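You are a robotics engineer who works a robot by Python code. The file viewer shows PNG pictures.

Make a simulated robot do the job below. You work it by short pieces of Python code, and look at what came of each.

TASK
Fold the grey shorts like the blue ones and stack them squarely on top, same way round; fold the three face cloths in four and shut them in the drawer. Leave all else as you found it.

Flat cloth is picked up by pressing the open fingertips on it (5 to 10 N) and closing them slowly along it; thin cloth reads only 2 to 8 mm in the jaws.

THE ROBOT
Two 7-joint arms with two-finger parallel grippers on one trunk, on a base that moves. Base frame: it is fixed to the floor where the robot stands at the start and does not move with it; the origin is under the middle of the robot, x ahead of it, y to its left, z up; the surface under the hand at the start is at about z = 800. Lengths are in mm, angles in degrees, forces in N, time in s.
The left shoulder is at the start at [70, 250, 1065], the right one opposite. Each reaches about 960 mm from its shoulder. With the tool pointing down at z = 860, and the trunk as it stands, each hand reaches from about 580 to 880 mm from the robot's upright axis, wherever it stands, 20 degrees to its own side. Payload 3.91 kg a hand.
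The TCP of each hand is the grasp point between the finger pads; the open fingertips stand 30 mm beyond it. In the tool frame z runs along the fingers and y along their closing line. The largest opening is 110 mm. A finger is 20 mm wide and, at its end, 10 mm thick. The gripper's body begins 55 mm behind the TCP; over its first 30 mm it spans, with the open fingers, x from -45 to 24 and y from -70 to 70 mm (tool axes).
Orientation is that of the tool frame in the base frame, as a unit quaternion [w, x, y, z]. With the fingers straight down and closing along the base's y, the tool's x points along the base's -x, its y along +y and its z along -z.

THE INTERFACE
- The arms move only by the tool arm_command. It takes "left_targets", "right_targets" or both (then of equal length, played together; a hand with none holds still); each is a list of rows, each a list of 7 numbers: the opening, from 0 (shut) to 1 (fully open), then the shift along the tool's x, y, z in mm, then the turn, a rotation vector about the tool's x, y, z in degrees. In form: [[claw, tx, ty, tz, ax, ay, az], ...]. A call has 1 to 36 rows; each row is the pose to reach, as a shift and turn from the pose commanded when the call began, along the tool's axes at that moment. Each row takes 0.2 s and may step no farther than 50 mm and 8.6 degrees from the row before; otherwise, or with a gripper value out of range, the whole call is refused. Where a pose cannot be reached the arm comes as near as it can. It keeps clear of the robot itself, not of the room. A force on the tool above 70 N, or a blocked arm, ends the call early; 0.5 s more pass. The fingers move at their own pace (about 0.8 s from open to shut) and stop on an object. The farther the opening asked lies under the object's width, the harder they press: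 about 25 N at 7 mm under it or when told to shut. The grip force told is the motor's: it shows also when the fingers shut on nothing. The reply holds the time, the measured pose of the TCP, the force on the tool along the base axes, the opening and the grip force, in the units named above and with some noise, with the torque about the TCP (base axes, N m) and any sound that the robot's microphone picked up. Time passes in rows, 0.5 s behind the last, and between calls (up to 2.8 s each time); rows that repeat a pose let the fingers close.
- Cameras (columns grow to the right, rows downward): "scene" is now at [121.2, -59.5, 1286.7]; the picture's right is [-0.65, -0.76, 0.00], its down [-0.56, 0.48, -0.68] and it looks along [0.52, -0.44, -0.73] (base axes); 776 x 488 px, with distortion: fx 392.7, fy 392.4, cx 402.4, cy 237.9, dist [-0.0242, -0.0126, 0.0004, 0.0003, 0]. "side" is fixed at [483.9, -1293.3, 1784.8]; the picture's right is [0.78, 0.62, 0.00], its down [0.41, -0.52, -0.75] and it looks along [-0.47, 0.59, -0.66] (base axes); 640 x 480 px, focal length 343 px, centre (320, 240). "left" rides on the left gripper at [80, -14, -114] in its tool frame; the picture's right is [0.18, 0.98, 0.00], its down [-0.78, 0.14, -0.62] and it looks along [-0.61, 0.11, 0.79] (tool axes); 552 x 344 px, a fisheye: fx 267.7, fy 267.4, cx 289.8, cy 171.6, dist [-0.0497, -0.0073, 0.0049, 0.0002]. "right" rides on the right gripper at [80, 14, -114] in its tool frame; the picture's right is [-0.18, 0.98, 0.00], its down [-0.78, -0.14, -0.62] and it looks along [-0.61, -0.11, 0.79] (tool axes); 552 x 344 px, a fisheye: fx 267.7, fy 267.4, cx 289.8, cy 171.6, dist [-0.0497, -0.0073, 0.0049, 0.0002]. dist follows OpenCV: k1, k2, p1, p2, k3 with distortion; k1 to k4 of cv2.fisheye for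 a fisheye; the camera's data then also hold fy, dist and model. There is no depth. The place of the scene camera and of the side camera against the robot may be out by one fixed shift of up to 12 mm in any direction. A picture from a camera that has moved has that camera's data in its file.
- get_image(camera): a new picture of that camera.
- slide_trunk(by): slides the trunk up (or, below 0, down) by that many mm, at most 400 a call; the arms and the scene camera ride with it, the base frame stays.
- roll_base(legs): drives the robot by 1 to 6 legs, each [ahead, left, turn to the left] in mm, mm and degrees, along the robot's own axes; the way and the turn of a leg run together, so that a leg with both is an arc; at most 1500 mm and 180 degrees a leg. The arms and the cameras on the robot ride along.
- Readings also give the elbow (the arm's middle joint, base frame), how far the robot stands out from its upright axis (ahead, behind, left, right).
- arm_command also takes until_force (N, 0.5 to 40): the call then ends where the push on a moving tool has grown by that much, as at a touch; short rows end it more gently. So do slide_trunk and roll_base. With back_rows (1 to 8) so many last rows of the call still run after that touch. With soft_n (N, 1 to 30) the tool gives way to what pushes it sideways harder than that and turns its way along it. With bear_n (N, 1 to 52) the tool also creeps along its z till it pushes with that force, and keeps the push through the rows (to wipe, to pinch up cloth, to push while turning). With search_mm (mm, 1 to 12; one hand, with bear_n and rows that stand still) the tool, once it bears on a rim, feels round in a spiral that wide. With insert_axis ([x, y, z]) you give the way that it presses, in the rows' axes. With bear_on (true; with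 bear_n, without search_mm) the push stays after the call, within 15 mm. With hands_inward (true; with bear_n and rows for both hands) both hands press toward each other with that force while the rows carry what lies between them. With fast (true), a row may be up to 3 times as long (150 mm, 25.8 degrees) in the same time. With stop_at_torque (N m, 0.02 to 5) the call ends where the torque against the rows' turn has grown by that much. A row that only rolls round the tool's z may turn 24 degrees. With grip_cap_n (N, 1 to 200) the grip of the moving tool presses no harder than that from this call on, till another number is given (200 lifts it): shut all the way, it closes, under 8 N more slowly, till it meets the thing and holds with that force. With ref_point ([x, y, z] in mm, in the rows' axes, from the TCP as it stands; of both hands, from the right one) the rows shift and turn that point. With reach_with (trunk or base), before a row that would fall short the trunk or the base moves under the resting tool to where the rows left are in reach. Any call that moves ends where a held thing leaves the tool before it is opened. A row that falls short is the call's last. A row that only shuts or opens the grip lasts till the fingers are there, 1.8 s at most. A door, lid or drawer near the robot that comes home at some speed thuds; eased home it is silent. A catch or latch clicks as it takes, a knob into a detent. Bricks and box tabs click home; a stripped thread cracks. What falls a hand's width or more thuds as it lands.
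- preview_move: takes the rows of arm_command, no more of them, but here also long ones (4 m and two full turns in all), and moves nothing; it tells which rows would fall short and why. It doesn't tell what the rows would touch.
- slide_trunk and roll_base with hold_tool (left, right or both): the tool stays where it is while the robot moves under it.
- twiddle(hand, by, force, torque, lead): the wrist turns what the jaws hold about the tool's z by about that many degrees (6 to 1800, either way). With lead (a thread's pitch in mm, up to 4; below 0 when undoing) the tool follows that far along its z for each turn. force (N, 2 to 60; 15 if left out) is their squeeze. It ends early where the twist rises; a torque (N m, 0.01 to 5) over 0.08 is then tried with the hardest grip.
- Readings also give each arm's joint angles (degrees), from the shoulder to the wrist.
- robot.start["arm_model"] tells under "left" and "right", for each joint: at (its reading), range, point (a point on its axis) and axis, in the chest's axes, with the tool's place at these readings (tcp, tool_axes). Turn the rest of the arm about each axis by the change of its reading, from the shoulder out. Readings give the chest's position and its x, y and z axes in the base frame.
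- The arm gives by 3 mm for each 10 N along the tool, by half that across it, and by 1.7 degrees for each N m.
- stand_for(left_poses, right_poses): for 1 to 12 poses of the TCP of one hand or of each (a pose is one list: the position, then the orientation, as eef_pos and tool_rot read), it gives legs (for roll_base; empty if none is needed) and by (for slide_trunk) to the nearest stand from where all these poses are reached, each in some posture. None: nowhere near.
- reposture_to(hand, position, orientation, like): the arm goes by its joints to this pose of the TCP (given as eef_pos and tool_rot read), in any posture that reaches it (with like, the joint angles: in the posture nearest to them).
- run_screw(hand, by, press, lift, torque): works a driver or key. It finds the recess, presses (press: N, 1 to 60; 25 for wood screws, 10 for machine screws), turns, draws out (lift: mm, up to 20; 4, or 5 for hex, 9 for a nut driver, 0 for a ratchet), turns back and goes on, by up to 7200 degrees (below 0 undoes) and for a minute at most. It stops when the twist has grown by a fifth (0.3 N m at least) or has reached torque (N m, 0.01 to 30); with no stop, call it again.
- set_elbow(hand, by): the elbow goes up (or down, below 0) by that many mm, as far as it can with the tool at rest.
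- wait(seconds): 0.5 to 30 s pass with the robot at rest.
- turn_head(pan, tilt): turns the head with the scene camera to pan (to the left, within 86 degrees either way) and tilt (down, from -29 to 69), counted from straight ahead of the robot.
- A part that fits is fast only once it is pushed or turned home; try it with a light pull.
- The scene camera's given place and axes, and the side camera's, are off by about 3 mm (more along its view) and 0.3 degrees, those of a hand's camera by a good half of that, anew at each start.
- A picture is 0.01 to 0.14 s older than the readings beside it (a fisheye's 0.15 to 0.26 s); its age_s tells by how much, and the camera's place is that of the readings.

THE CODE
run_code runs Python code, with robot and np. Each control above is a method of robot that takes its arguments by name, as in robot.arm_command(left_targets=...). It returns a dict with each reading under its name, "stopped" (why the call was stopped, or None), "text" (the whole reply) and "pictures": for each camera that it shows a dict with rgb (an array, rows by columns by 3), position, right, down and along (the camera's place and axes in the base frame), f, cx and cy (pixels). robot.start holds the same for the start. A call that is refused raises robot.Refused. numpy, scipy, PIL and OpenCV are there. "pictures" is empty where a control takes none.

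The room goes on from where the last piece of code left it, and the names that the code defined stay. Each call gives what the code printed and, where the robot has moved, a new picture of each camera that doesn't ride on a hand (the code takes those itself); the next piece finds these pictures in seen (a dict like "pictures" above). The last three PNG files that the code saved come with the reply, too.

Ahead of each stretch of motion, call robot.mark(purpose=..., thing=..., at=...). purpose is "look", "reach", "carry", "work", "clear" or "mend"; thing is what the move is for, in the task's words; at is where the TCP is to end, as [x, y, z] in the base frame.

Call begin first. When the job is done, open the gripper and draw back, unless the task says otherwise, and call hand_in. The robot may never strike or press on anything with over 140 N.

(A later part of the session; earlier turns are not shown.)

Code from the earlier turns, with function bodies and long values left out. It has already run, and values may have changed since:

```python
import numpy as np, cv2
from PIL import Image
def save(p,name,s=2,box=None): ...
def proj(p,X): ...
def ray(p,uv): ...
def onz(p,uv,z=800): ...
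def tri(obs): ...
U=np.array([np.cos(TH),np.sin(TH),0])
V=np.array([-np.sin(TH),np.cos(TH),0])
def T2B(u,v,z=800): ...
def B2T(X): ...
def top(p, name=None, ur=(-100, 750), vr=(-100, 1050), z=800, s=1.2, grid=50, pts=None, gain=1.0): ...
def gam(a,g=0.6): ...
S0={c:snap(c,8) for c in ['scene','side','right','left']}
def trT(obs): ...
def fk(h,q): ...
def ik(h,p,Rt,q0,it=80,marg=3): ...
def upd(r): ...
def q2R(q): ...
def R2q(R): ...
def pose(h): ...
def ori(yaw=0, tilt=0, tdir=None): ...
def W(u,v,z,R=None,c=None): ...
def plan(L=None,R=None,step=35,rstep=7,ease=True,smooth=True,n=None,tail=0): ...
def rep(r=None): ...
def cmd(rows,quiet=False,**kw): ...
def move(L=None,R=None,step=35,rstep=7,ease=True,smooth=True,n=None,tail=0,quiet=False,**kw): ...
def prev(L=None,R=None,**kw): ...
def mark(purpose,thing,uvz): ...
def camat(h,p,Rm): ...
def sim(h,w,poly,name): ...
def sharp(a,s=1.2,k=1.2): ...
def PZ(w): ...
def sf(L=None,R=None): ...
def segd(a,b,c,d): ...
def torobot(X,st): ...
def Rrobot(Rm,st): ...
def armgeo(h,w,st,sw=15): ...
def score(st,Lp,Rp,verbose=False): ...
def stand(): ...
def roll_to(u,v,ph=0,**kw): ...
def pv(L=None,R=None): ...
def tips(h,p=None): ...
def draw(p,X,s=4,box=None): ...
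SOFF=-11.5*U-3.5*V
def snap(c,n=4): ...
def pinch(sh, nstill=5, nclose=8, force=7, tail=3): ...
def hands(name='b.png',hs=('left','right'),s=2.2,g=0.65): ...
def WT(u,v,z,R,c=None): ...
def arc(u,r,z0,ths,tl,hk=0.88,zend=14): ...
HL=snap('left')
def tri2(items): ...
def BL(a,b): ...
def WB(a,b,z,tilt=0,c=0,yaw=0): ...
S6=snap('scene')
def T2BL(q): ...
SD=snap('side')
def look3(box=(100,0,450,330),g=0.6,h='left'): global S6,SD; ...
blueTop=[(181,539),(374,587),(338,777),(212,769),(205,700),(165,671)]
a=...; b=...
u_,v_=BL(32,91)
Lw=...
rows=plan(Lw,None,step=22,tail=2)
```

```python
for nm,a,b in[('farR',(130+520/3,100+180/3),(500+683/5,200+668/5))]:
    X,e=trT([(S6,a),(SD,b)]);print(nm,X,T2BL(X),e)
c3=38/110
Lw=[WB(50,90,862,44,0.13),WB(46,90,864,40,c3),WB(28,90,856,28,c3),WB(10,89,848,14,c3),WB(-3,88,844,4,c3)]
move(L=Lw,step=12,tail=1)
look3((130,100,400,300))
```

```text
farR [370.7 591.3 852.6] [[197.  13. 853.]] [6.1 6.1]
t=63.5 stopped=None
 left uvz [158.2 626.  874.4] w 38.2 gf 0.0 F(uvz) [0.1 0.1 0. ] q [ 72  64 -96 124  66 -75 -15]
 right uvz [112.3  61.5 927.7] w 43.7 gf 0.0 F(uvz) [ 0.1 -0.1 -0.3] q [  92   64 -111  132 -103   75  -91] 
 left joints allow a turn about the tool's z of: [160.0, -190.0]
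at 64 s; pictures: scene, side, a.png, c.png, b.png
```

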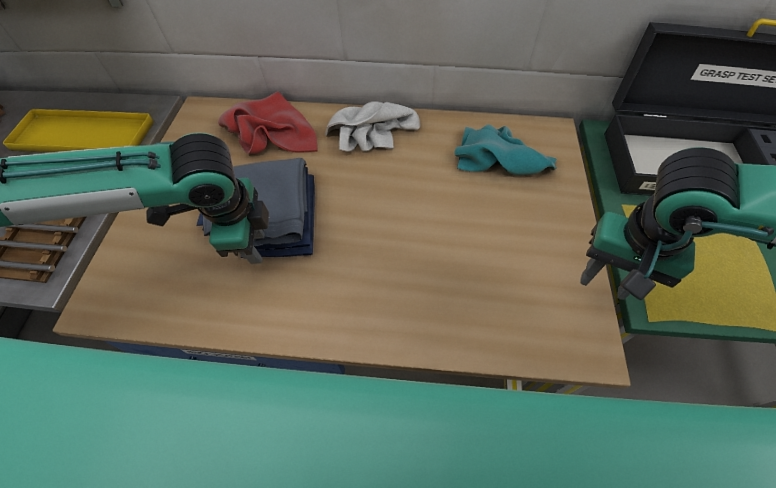

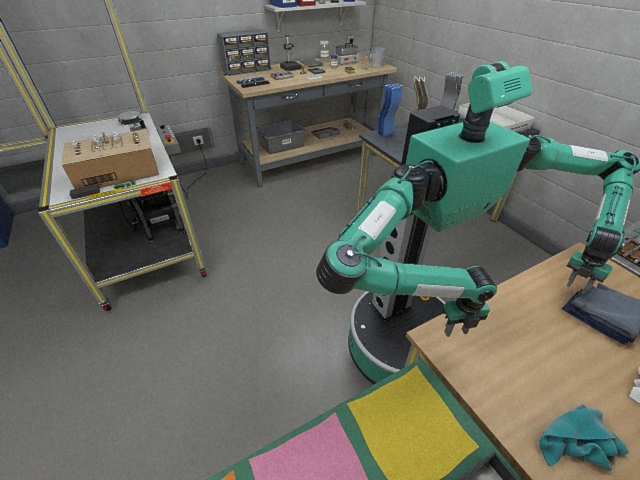

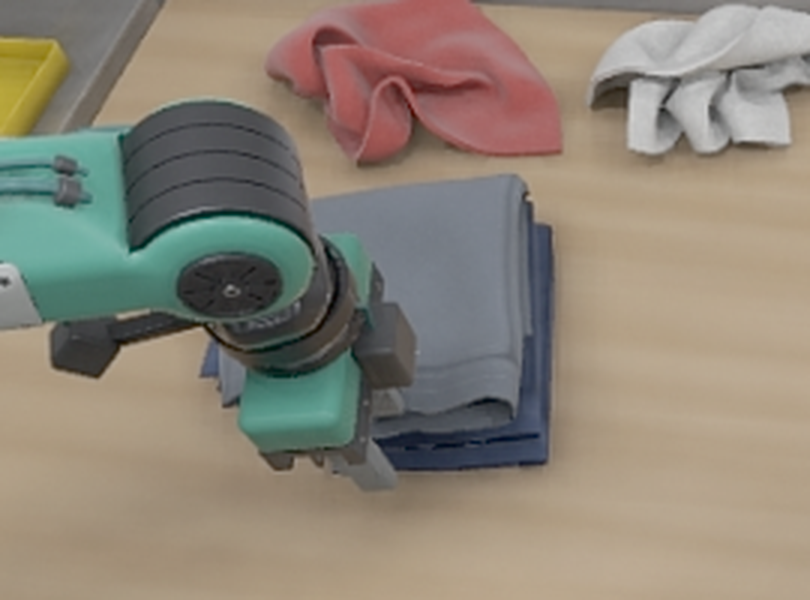

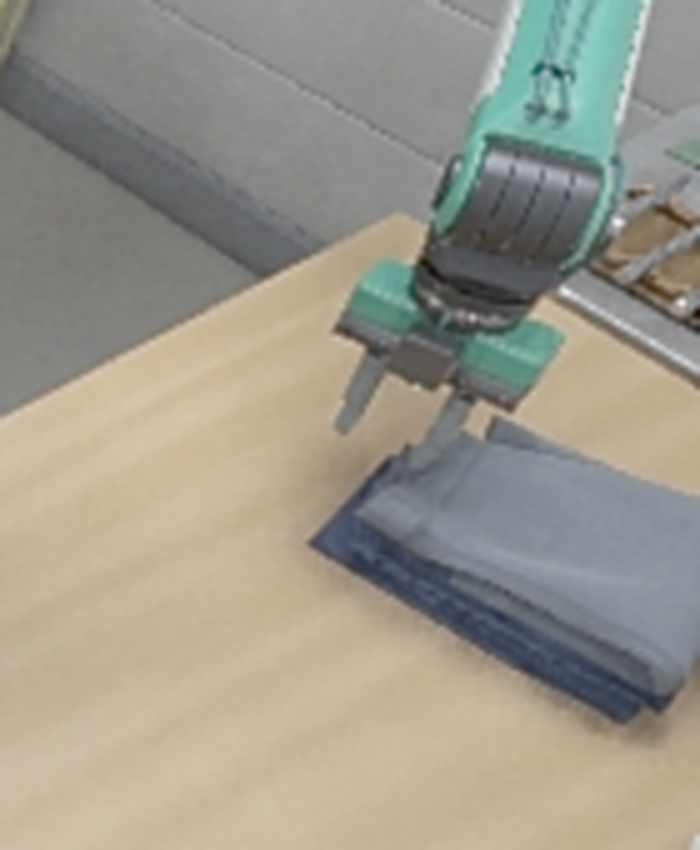

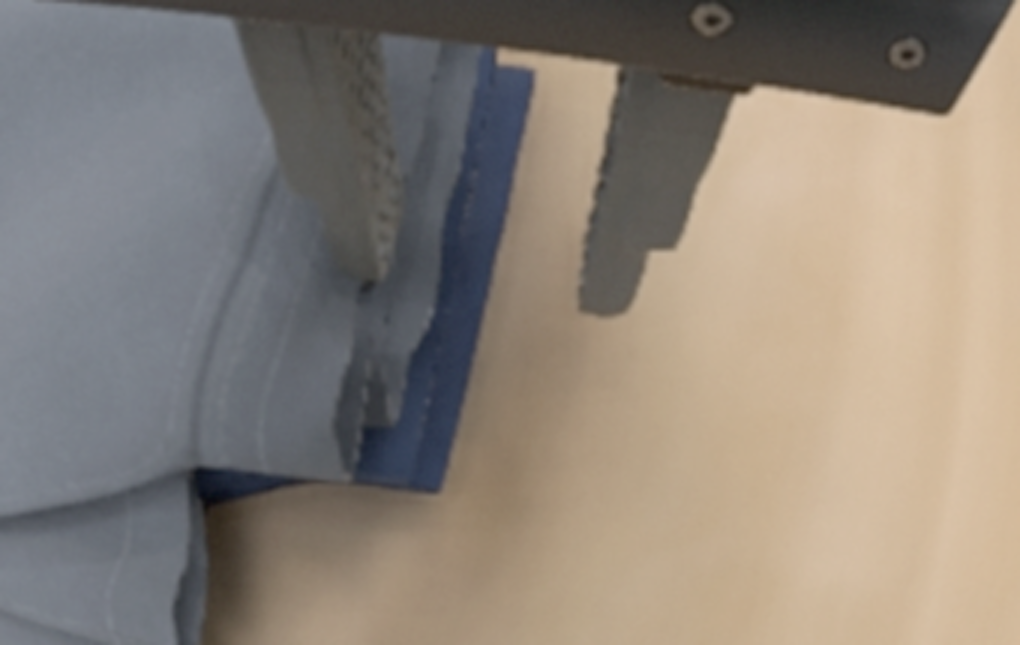

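```python
rows=plan([WB(3,88,846,3,c3),WB(3,88,822,3,c3)],None,ease=False,step=4,smooth=False)
cmd(rows,until_force=2.5)
u_,v_=BL(0,60)
mark('clear','grey shorts',(230,560,1010))
move(L=[WB(3,88,880,3,c3),W(230,600,1010,ori(-45),c3)],step=35)
S7=snap('scene',6);SD=snap('side',6)
a=top(S7,None,ur=(130,430),vr=(500,820),z=835,s=2.5,grid=20,gain=1.5,pts=blueTop)
HL=snap('left');b=top(HL,None,ur=(130,430),vr=(500,820),z=835,s=2.5,grid=20,gain=1.2,pts=blueTop)
Image.fromarray(np.hstack([a,b])).save('t1.png')
save(gam(SD['rgb'],0.6),'c.png',8,(545,260,640,360))
```

```text
t=65.3 stopped=stopped in row 6 (left hand): the force on the tool changed by as much as was asked; the commanded pose now lies on the row's line, as far along as the tool got
 left uvz [164.4 627.3 865.6] w 38.2 gf 0.2 F(uvz) [-0.   0.8  2.3] q [ 72  62 -96 122  67 -75 -16]
 right uvz [112.3  61.5 927.5] w 43.7 gf 0.1 F(uvz) [ 0.1  0.  -0.2] q [  92   64 -111  132 -103   75  -91] 
 left joints allow a turn about the tool's z of: [160.0, -190.0] | stopped in row 6 (left hand): the force on the tool changed by as much as was asked; the commanded pose now lies on the row's line, as far along as the tool got
t=67.3 stopped=None
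 left uvz [ 230.7  600.5 1010.3] w 38.2 gf 0.1 F(uvz) [-0.3 -0.   0.2] q [ 84  56 -86 115  87 -91  14]
 right uvz [112.3  61.4 927.7] w 43.7 gf 0.0 F(uvz) [ 0.2 -0.1 -0.2] q [  92   64 -111  132 -103   75  -91] 
 left joints allow a turn about the tool's z of: [180.0, -160.0]
at 67 s; pictures: scene, side, t1.png, c.png
```

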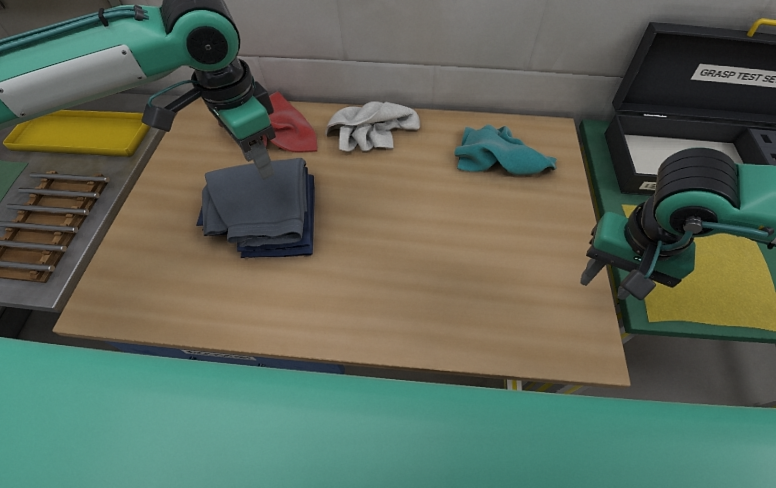

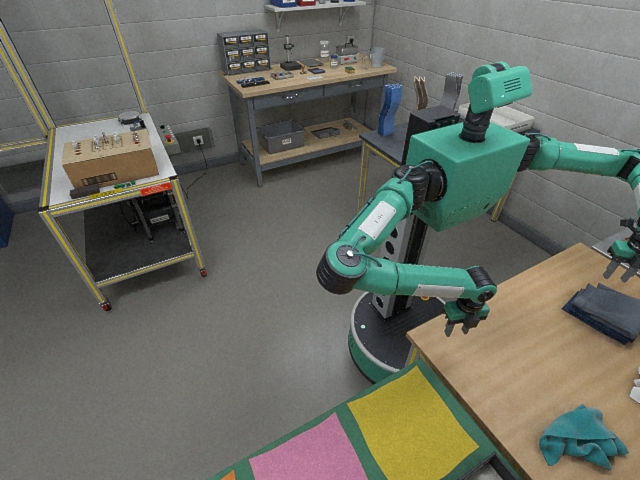

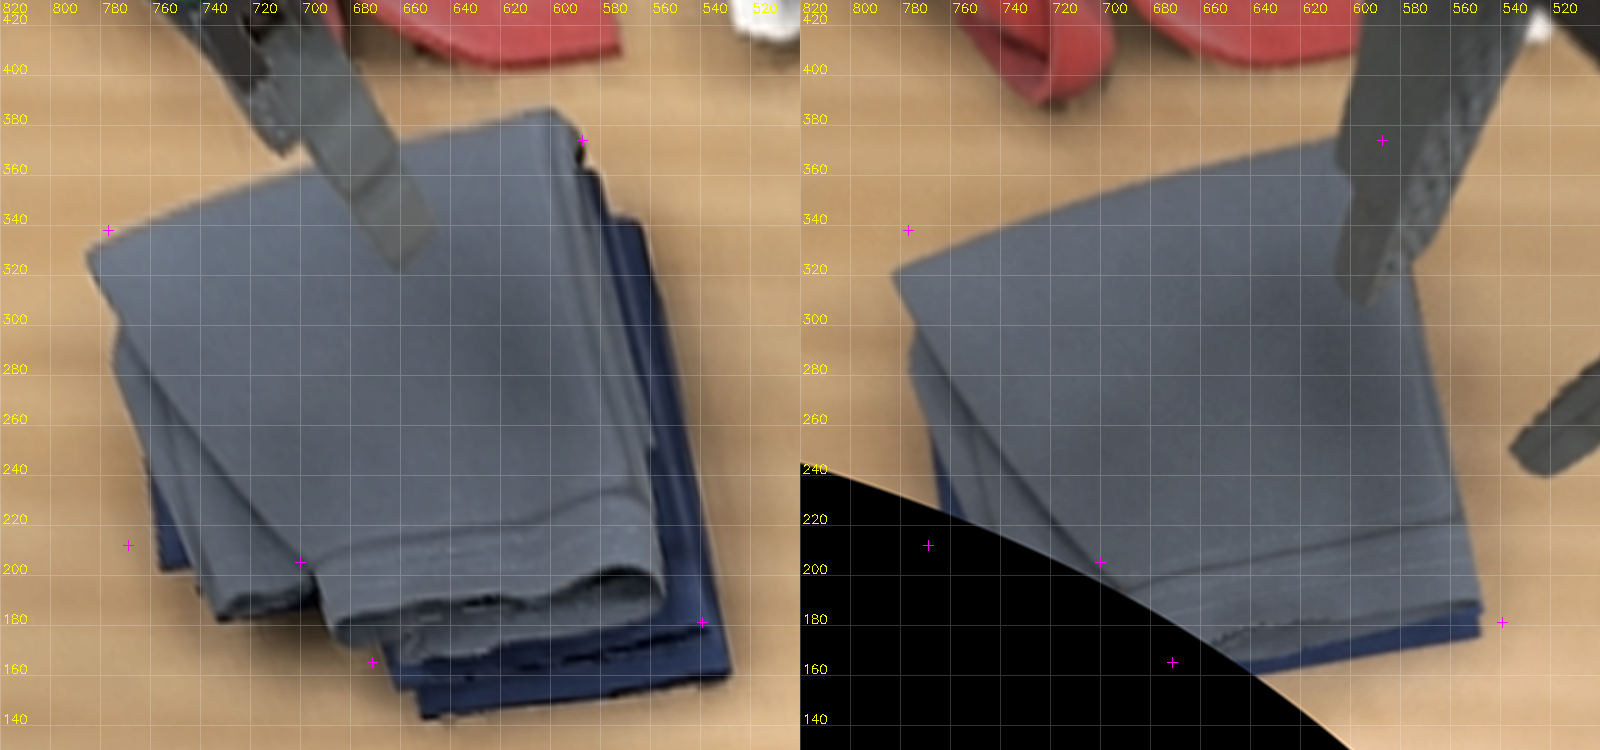

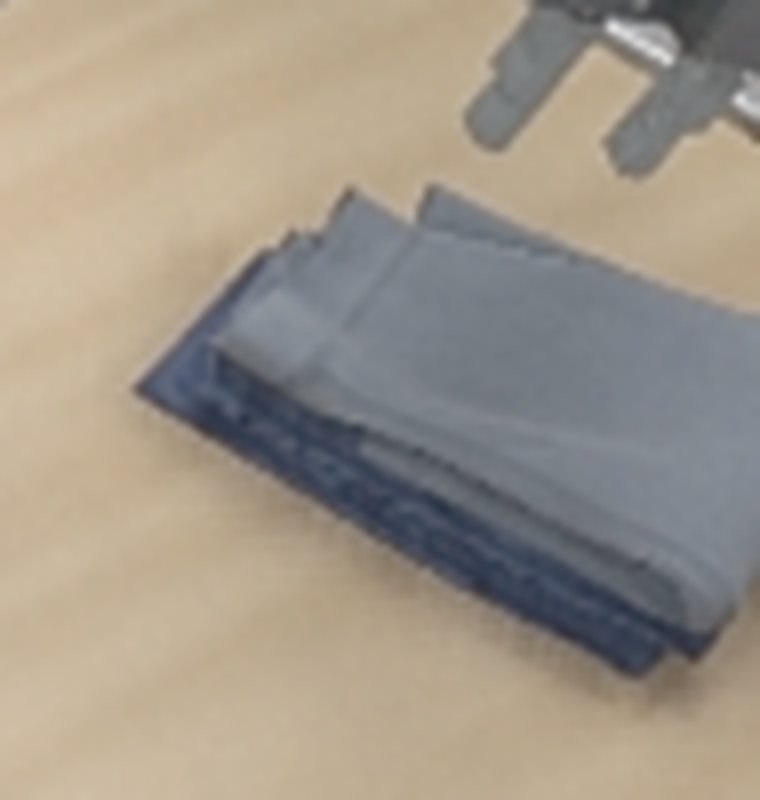

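```python
S7=snap('scene',12);SD=snap('side',12)
a=cv2.resize(gam(sharp(S7['rgb']),0.7)[110:190,445:565],None,fx=7,fy=7,interpolation=cv2.INTER_CUBIC)
b=cv2.resize(gam(sharp(SD['rgb']),0.7)[398:478,525:640],None,fx=7,fy=7,interpolation=cv2.INTER_CUBIC)
Image.fromarray(np.hstack([a,b])).save('a.png')
a=cv2.resize(gam(sharp(S7['rgb']),0.9)[90:160,318:428],None,fx=7,fy=7,interpolation=cv2.INTER_CUBIC)
b=cv2.resize(gam(sharp(S0['scene']['rgb']),0.9)[75:145,212:322],None,fx=7,fy=7,interpolation=cv2.INTER_CUBIC)
Image.fromarray(np.hstack([a,b])).save('b.png')
S0c=dict(S0['scene']);S0c['position']=S0c['position']+SOFF
print('handle L',trT([(S0c,(131.5,380.5)),(S0['left'],(394,122)),(S0['right'],(526.5,109))]))
print('handle R',trT([(S0c,(218.5,357.5)),(S0['left'],(330,75.5)),(S0['right'],(501,90.5))]))
print('front low R',trT([(S0c,(310.5,327.5)),(S0['left'],(233,37))]))
def onu(p,uv,u):
    d=ray(p,uv);o=B2T(p['position']);t=(u-o[0])/(d@U);return np.round(B2T(p['position']+d*t[:,None]))
print(onu(S0c,[(310.5,327.5),(49,393),(304,297),(9,367)],-3))
a=cv2.resize(gam(S0['scene']['rgb'],0.6)[280:420,0:330],None,fx=4,fy=4,interpolation=cv2.INTER_CUBIC);Image.fromarray(a).save('c.png')
```

```text
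handle L (array([-40.2, 736.7, 709.4]), array([2. , 3.3, 4.8]))
handle R (array([-39.3, 607.7, 713.9]), array([1.3, 3.6, 3.1]))
front low R (array([ -0.8, 465.2, 668.6]), array([1.3, 1.3]))
[[ -3. 464. 673.]
 [ -3. 886. 676.]
 [ -3. 458. 765.]
 [ -3. 885. 768.]]
at 67 s; pictures: a.png, b.png, c.png
```

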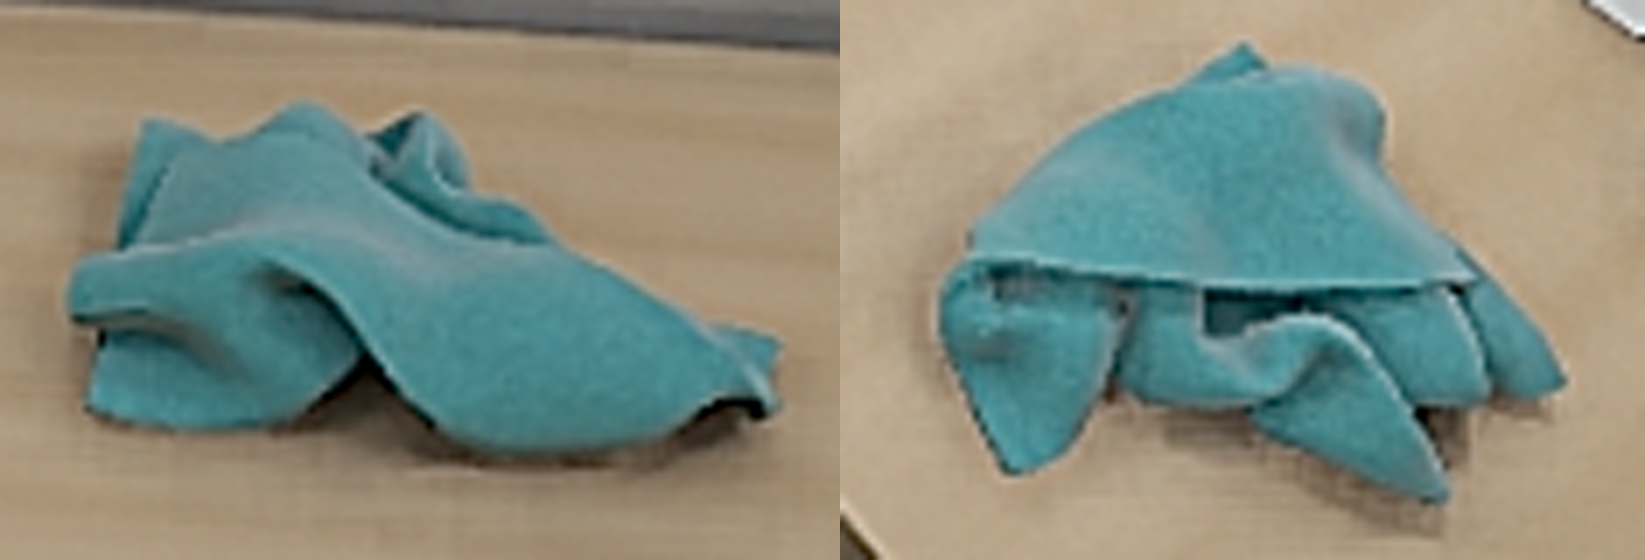

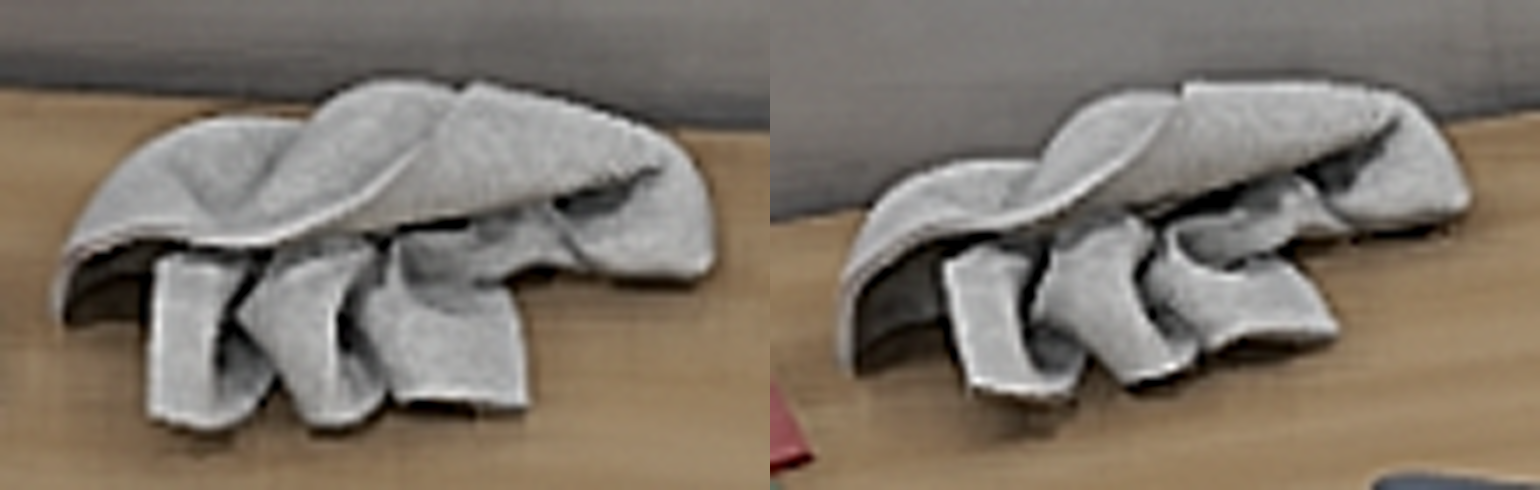

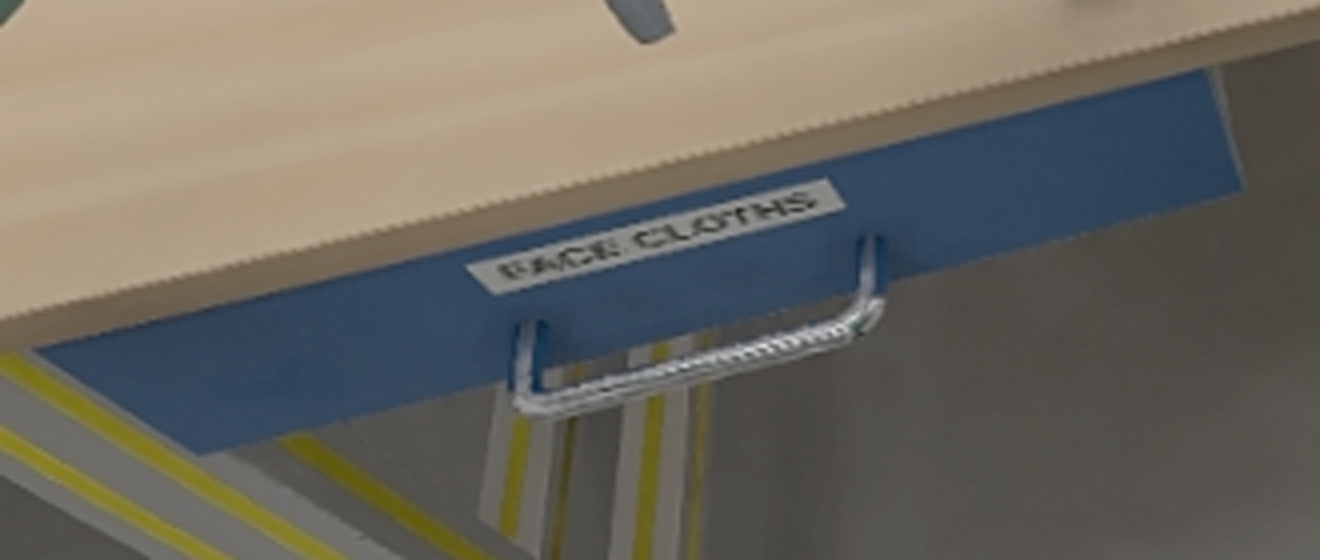

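```python
c4=40/110
Lw=[W(425,268,935,ori(0),c4)];Rw=[W(435,60,935,ori(0),c4)]
rows=plan(Lw,Rw,step=40);print(robot.preview_move(**rows)['text'])
mark('reach','teal face cloth',(425,268,935))
cmd(rows)
HL=snap('left',8);HR=snap('right',8)
def hv(p,name,s=3.2,g=0.7,box=(60,0,500,215)):
    im=cv2.resize(gam(sharp(p['rgb'],1.2,0.8),g)[box[1]:box[3],box[0]:box[2]][::-1,::-1],None,fx=s,fy=s,interpolation=cv2.INTER_CUBIC)
    Image.fromarray(im).save(name)
def hpx(x,y,s=3.2,box=(60,0,500,215)): return (box[2]-0.5-(x+.5)/s,box[3]-0.5-(y+.5)/s)
hv(HL,'a.png');hv(HR,'b.png')
```

```text
every row is in reach
t=70.9 stopped=None
 left uvz [424.4 267.9 934.8] w 39.3 gf 0.1 F(uvz) [-0.4  0.1  0.9] q [ 80  -3 -86  48  80 -86  51]
 right uvz [435.2  57.8 934.2] w 40.9 gf 0.0 F(uvz) [-0.   0.1 -0.1] q [  89   34 -103   69  -86   77 -146] 
 left joints allow a turn about the tool's z of: [220.0, -120.0] | right joints allow a turn about the tool's z of: [320.0, -20.0]
at 71 s; pictures: scene, side, a.png, b.png
```

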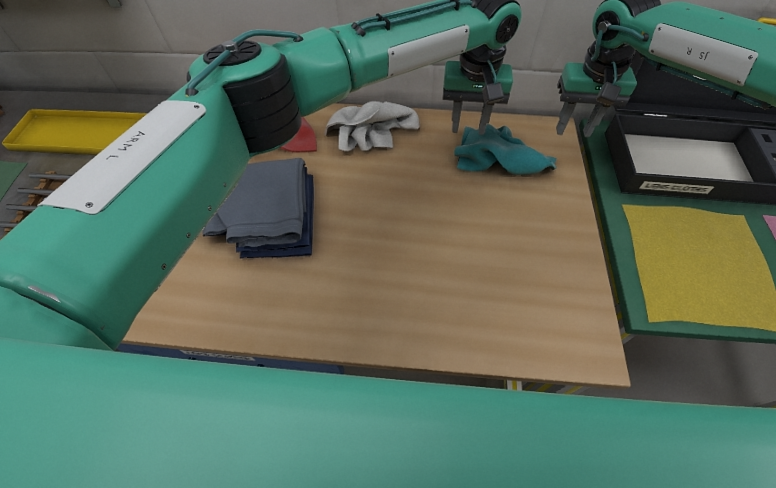

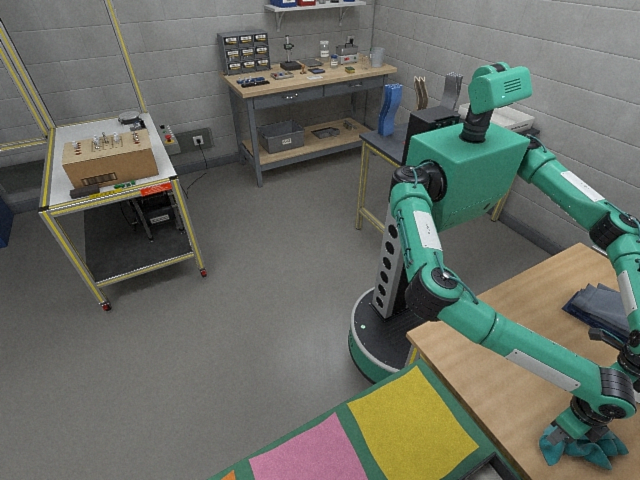

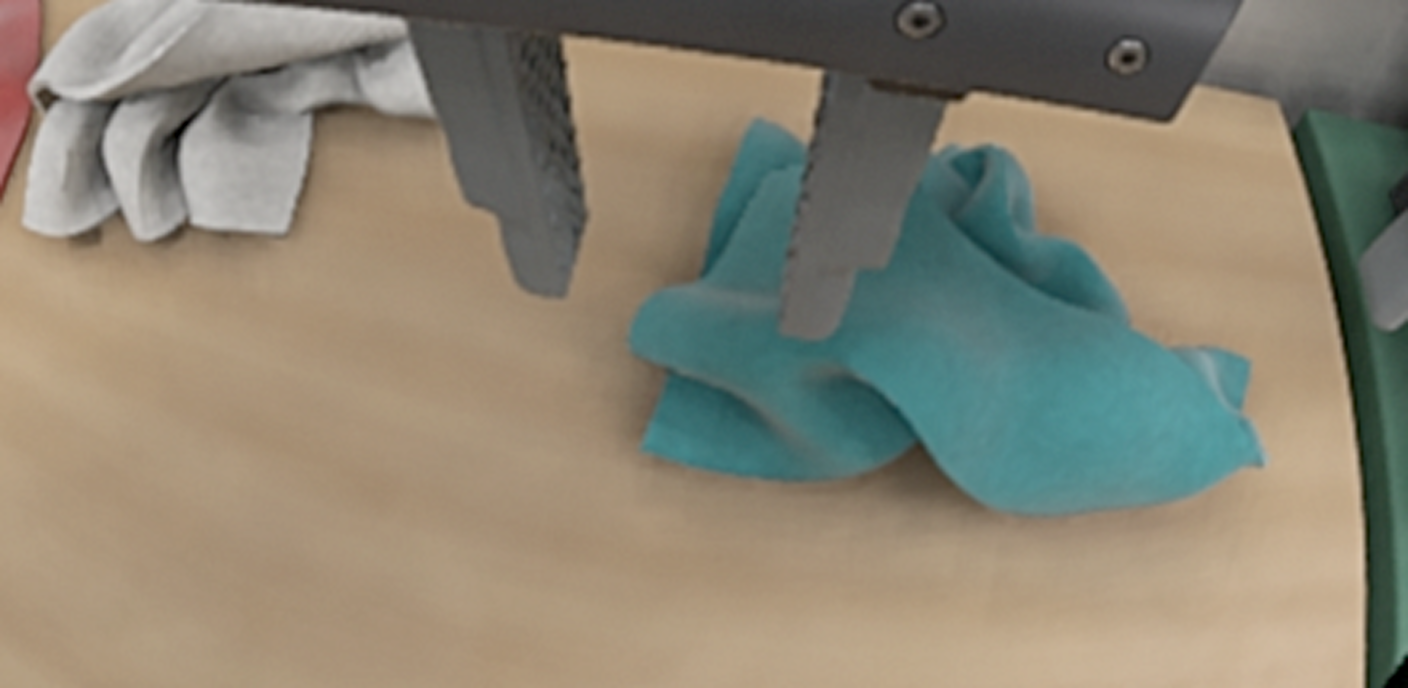

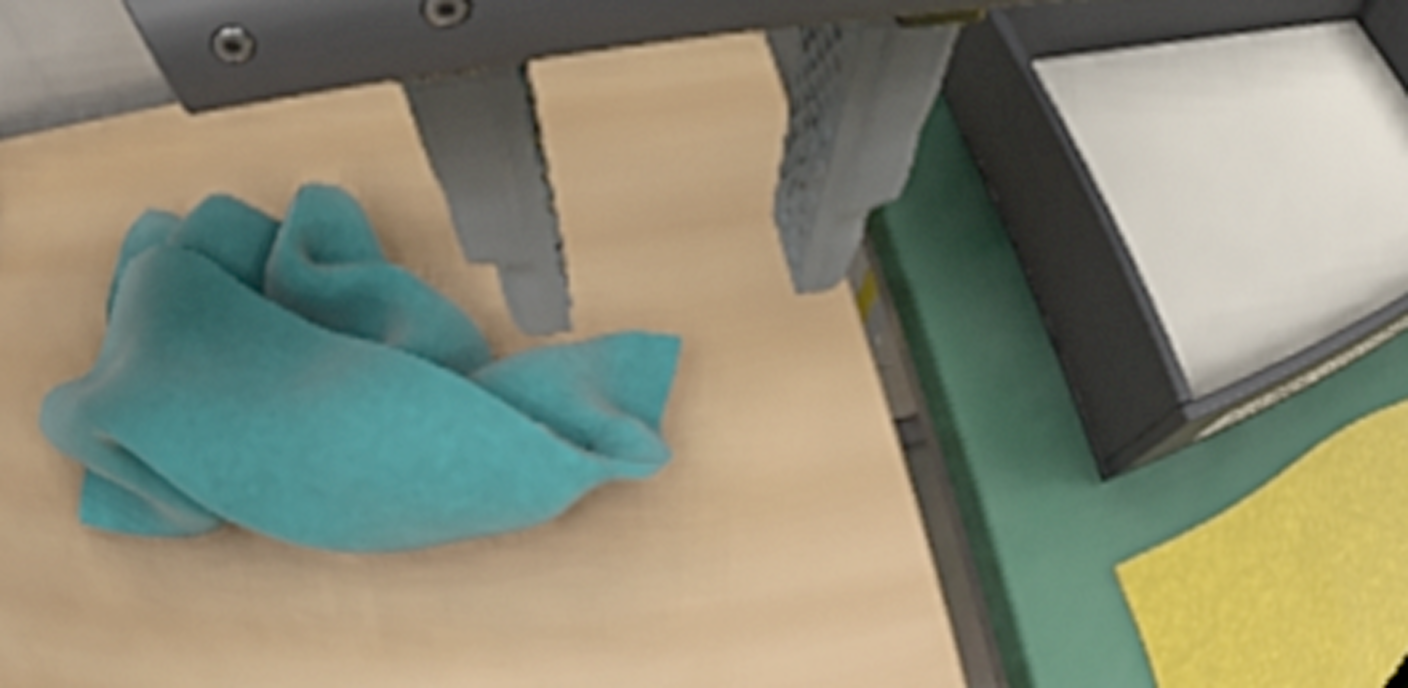

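```python
print('C1',trT([(HL,hpx(643,450)),(HR,hpx(82,523))]),B2T(onz(HL,hpx(643,450),802)))
print('C3',trT([(HL,hpx(1250,360)),(HR,hpx(681,338))]),B2T(onz(HR,hpx(681,338),799)))
print('curl',trT([(HL,hpx(1262,462)),(HR,hpx(660,470))]))
print('bulge',trT([(HL,hpx(630,335)),(HR,hpx(43,415))]))
a=top(HL,None,ur=(380,520),vr=(190,330),z=803,s=4.5,grid=10,gain=1.2)
b=top(HR,None,ur=(380,520),vr=(10,150),z=800,s=4.5,grid=10,gain=1.2)
Image.fromarray(np.hstack([a,b])).save('t1.png')
```

```text
C1 (array([417.8, 274.4, 790.7]), array([1.7, 1.7])) [[416.34193615 273.58220659 802.        ]]
C3 (array([471.2,  48.2, 790.9]), array([2.7, 2.7])) [[464.70150407  48.84203105 799.        ]]
curl (array([421.5,  63.6, 812. ]), array([2.6, 2.6]))
bulge (array([451.8, 284.3, 807.3]), array([0.7, 0.7]))
at 71 s; pictures: t1.png
```

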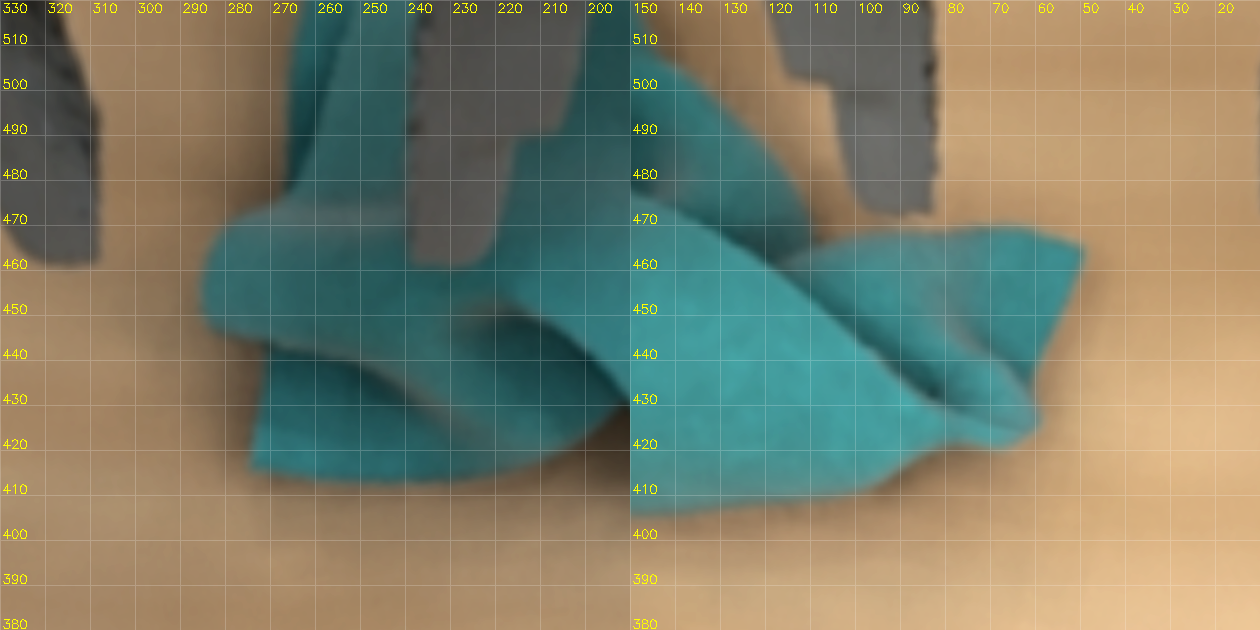

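```python
mark('reach','teal face cloth',(424,256,832))
move(L=[W(424,257,870,ori(0),36/110),W(424,257,837)],R=[W(458,67,868,ori(0),34/110),W(458,67,834)],step=18,quiet=True)
pinch({'left':-13*V,'right':12*V},nstill=6,nclose=7)
hands()
```

```text
t=77.1 stopped=None
 left uvz [425.  244.8 834.9] w 7.3 gf 10.0 F(uvz) [-1.1  1.9  7.5] q [ 73 -12 -89  31  77 -78  44]
 right uvz [458.2  80.7 829.2] w 4.4 gf 24.6 F(uvz) [ 0.7 -1.2  7.5] q [  79   26 -103   54  -88   69 -151] 
 left joints allow a turn about the tool's z of: [210.0, -130.0] | right joints allow a turn about the tool's z of: [320.0, -20.0]
at 77 s; pictures: scene, side, b.png
```

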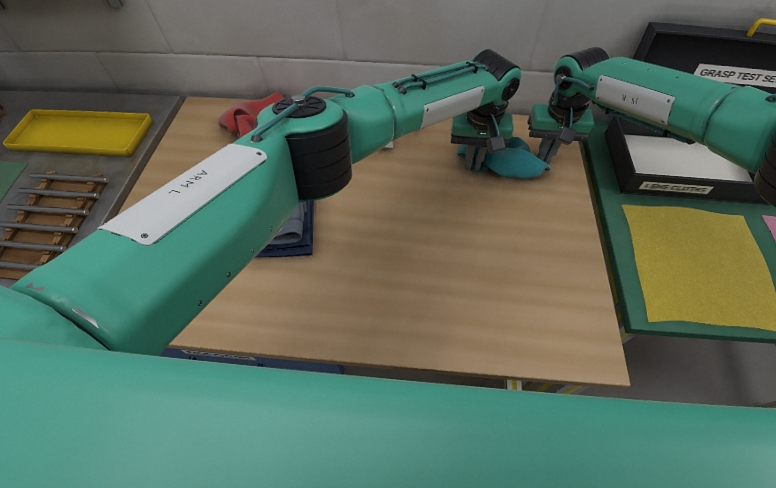

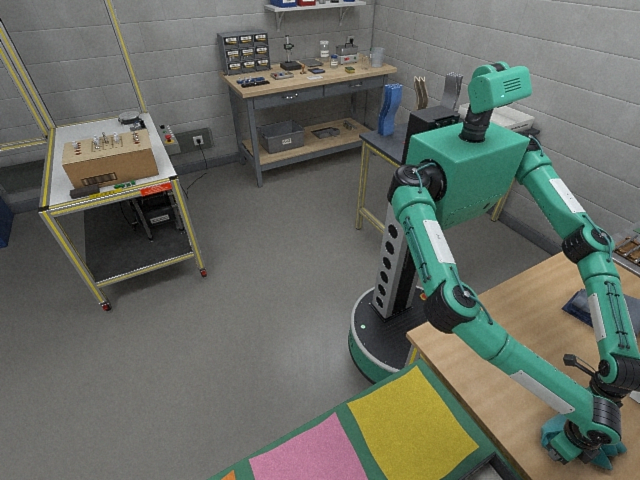

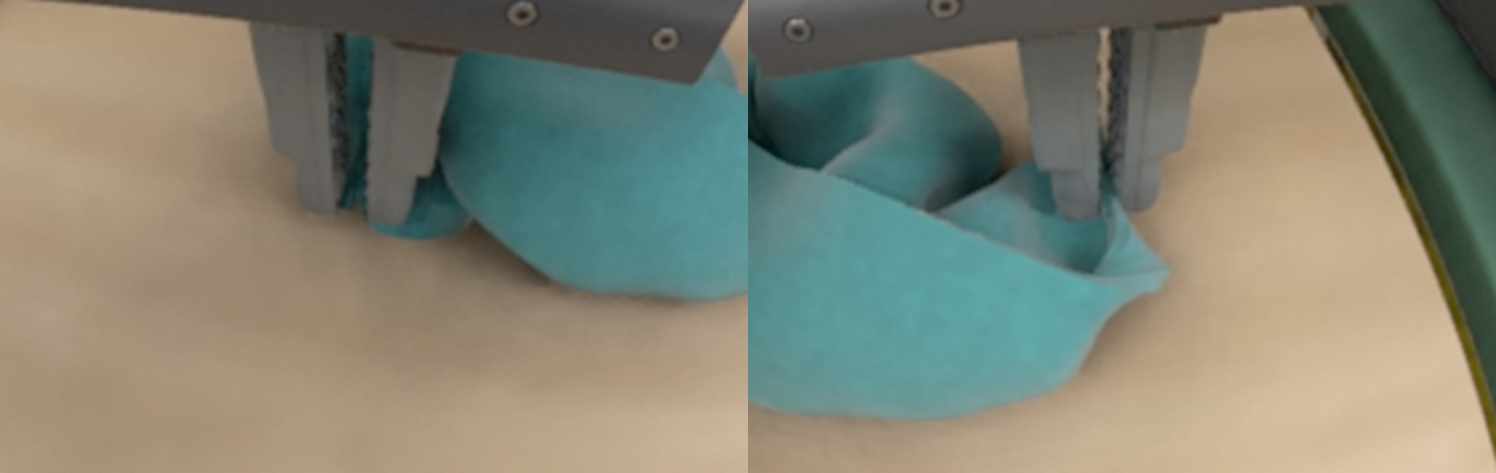

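```python
mark('work','teal face cloth',(230,385,1170))
Lw=[W(420,255,890,ori(0),0),W(350,320,1050,ori(0),0),W(230,385,1170,ori(0),0)]
Rw=[W(445,78,885,ori(-5),0),W(360,112,1050,ori(-25),0),W(230,165,1170,ori(-45),0)]
rows=plan(Lw,Rw,step=35,tail=2);print(robot.preview_move(**rows)['text'])
cmd(rows)
def look4(box=(300,0,650,330),g=0.7):
    global S6,SD
    S6=snap('scene');save(gam(S6['rgb'],g),'a.png',3,box)
    SD=snap('side');save(gam(SD['rgb'],g),'c.png',4,(420,200,640,480))
    hands()
look4()
```

```text
every row is in reach
t=81.2 stopped=None
 left uvz [ 231.   385.1 1168.7] w 7.1 gf 9.5 F(uvz) [-0.4  0.   0.3] q [  99   25  -80  103  102 -101   80]
 right uvz [ 231.5  164.2 1166.8] w 4.2 gf 25.0 F(uvz) [ 0.2  0.3 -0.5] q [112  42 -96 110 -72  93 -68] 
 left joints allow a turn about the tool's z of: [250.0, -90.0] | right joints allow a turn about the tool's z of: [260.0, -100.0]
at 83 s; pictures: scene, side, a.png, c.png, b.png
```

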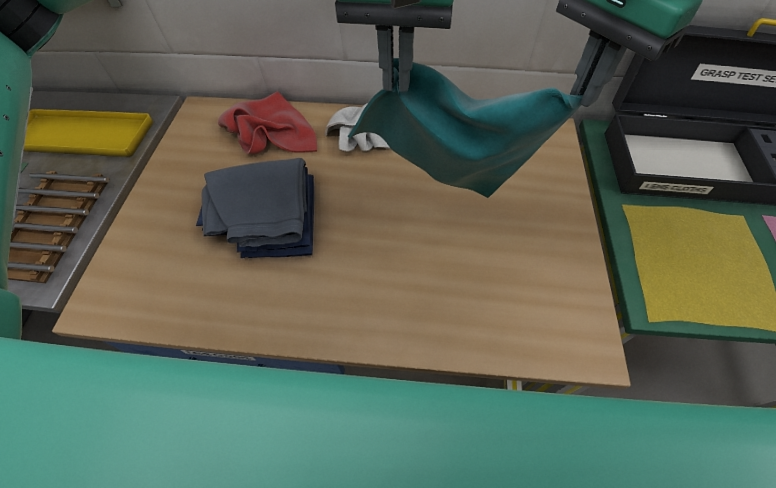

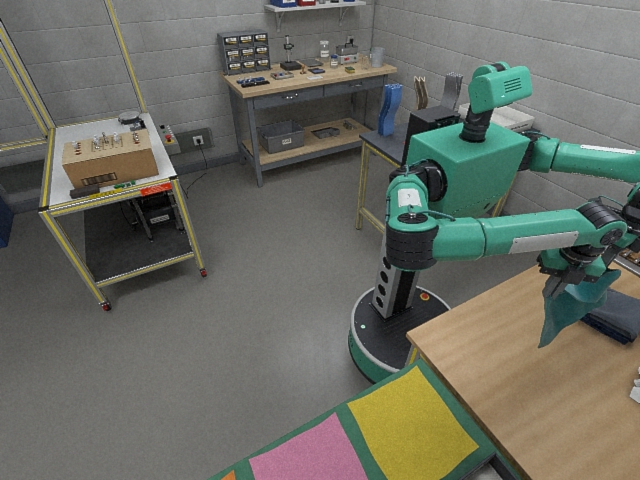

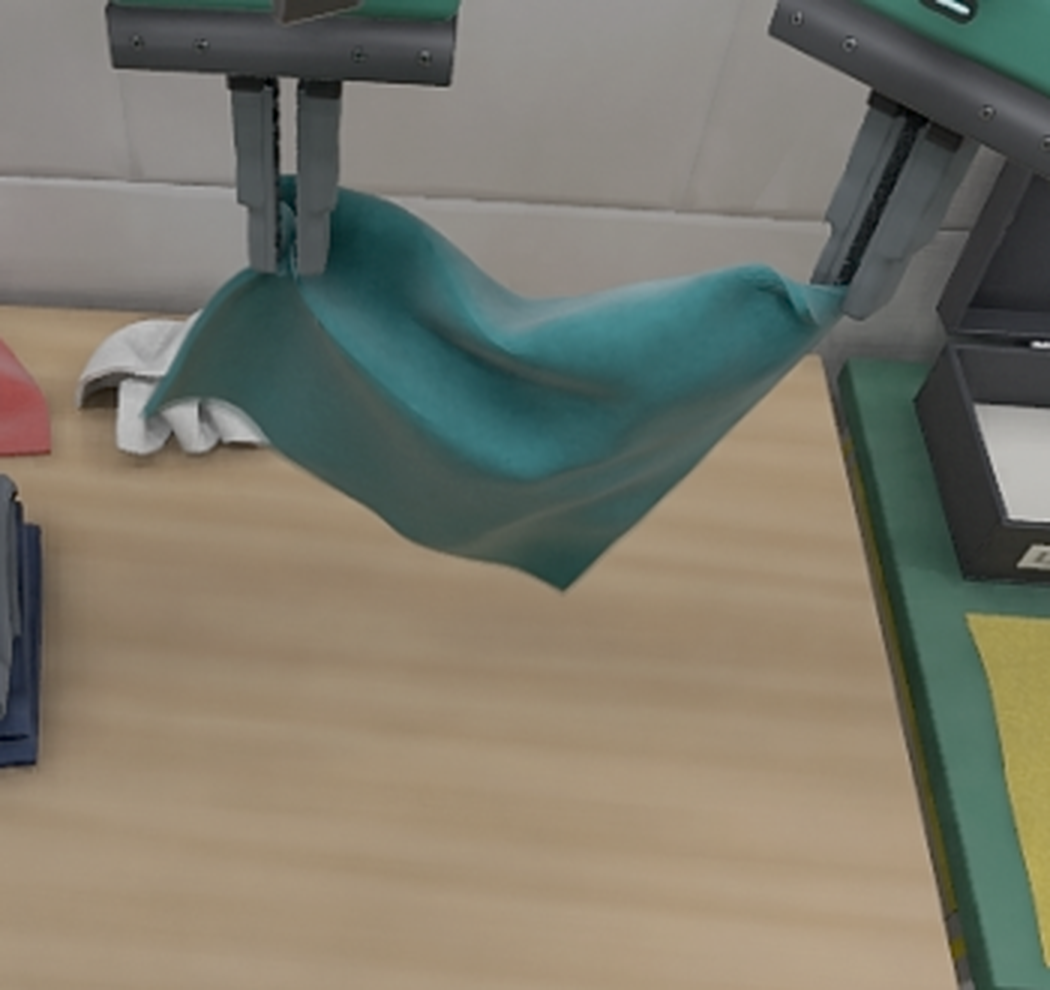

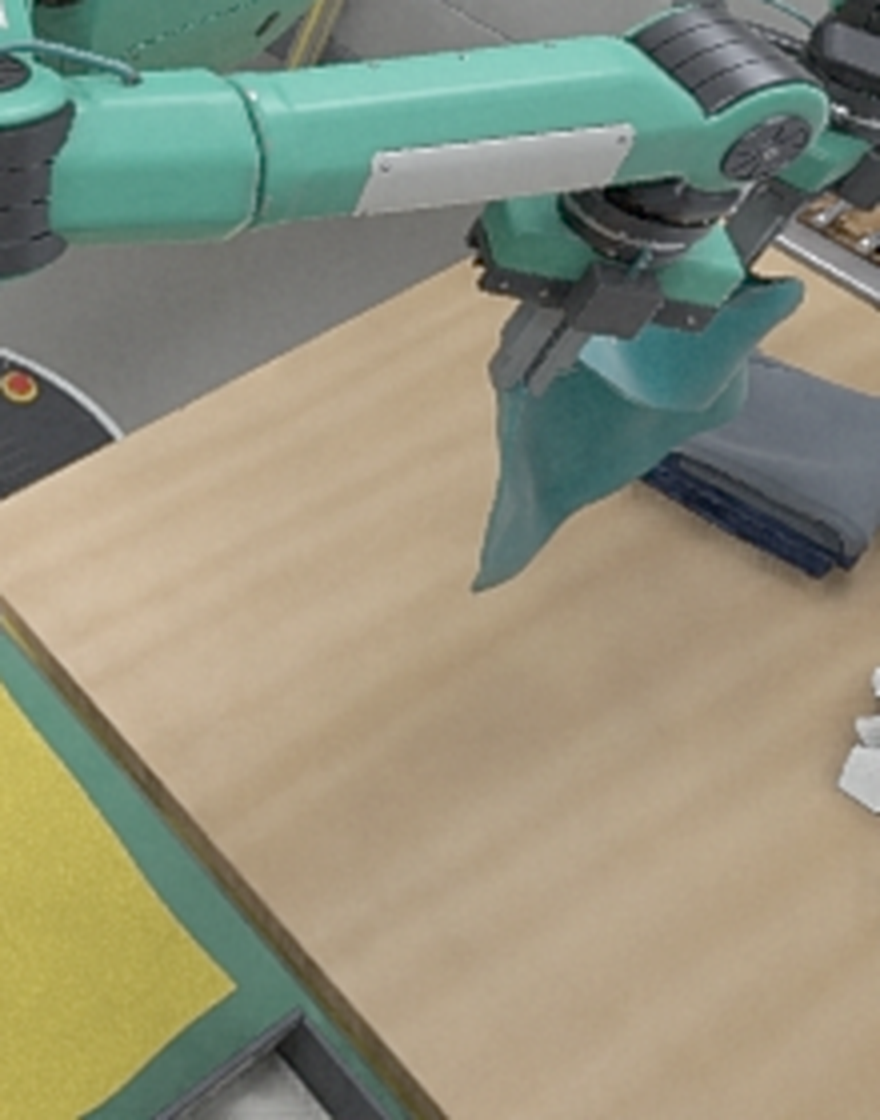

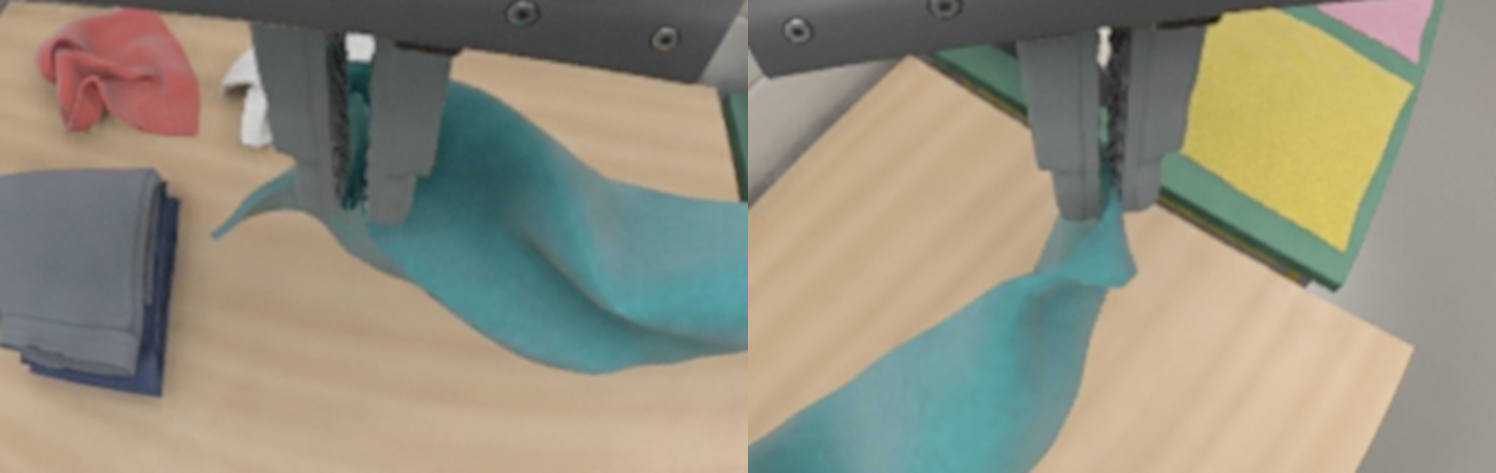

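```python
def bpx(x,y,right=False):
    if right: x-=748
    return (450-0.5-(x+.5)/2.2,215-0.5-(y+.5)/2.2)
def apx(x,y,box=(300,0),s=3): return (box[0]+(x+.5)/s-.5,box[1]+(y+.5)/s-.5)
c_r=trT([(S6,apx(565,592)),(SD,apx(475,590,(420,200),4))]);print('low right',c_r)
c_l=trT([(S6,apx(143,415)),(HL,bpx(213,237))]);print('low left',c_l)
print('sag',trT([(S6,apx(525,477)),(HL,bpx(590,373))]))
print(np.linalg.norm(c_r[0]-c_l[0]),np.linalg.norm(c_r[0]-[231,164,1137]),np.linalg.norm(c_l[0]-[231,385,1139]))
S6=snap('scene',10);save(gam(sharp(S6['rgb']),0.6),'a.png',8,(340,40,480,160))
HL=snap('left',10);hv(HL,'b.png',5,0.6,(170,30,400,215))
```

```text
low right (array([264. , 232.9, 903.9]), array([4.8, 4.8]))
low left (array([ 247.7,  455.1, 1029.4]), array([0.4, 0.4]))
sag (array([ 203.6,  277.1, 1047.7]), array([1.5, 1.5]))
255.7122992740084 245.2994496528682 131.16806013660485
at 83 s; pictures: a.png, b.png
```

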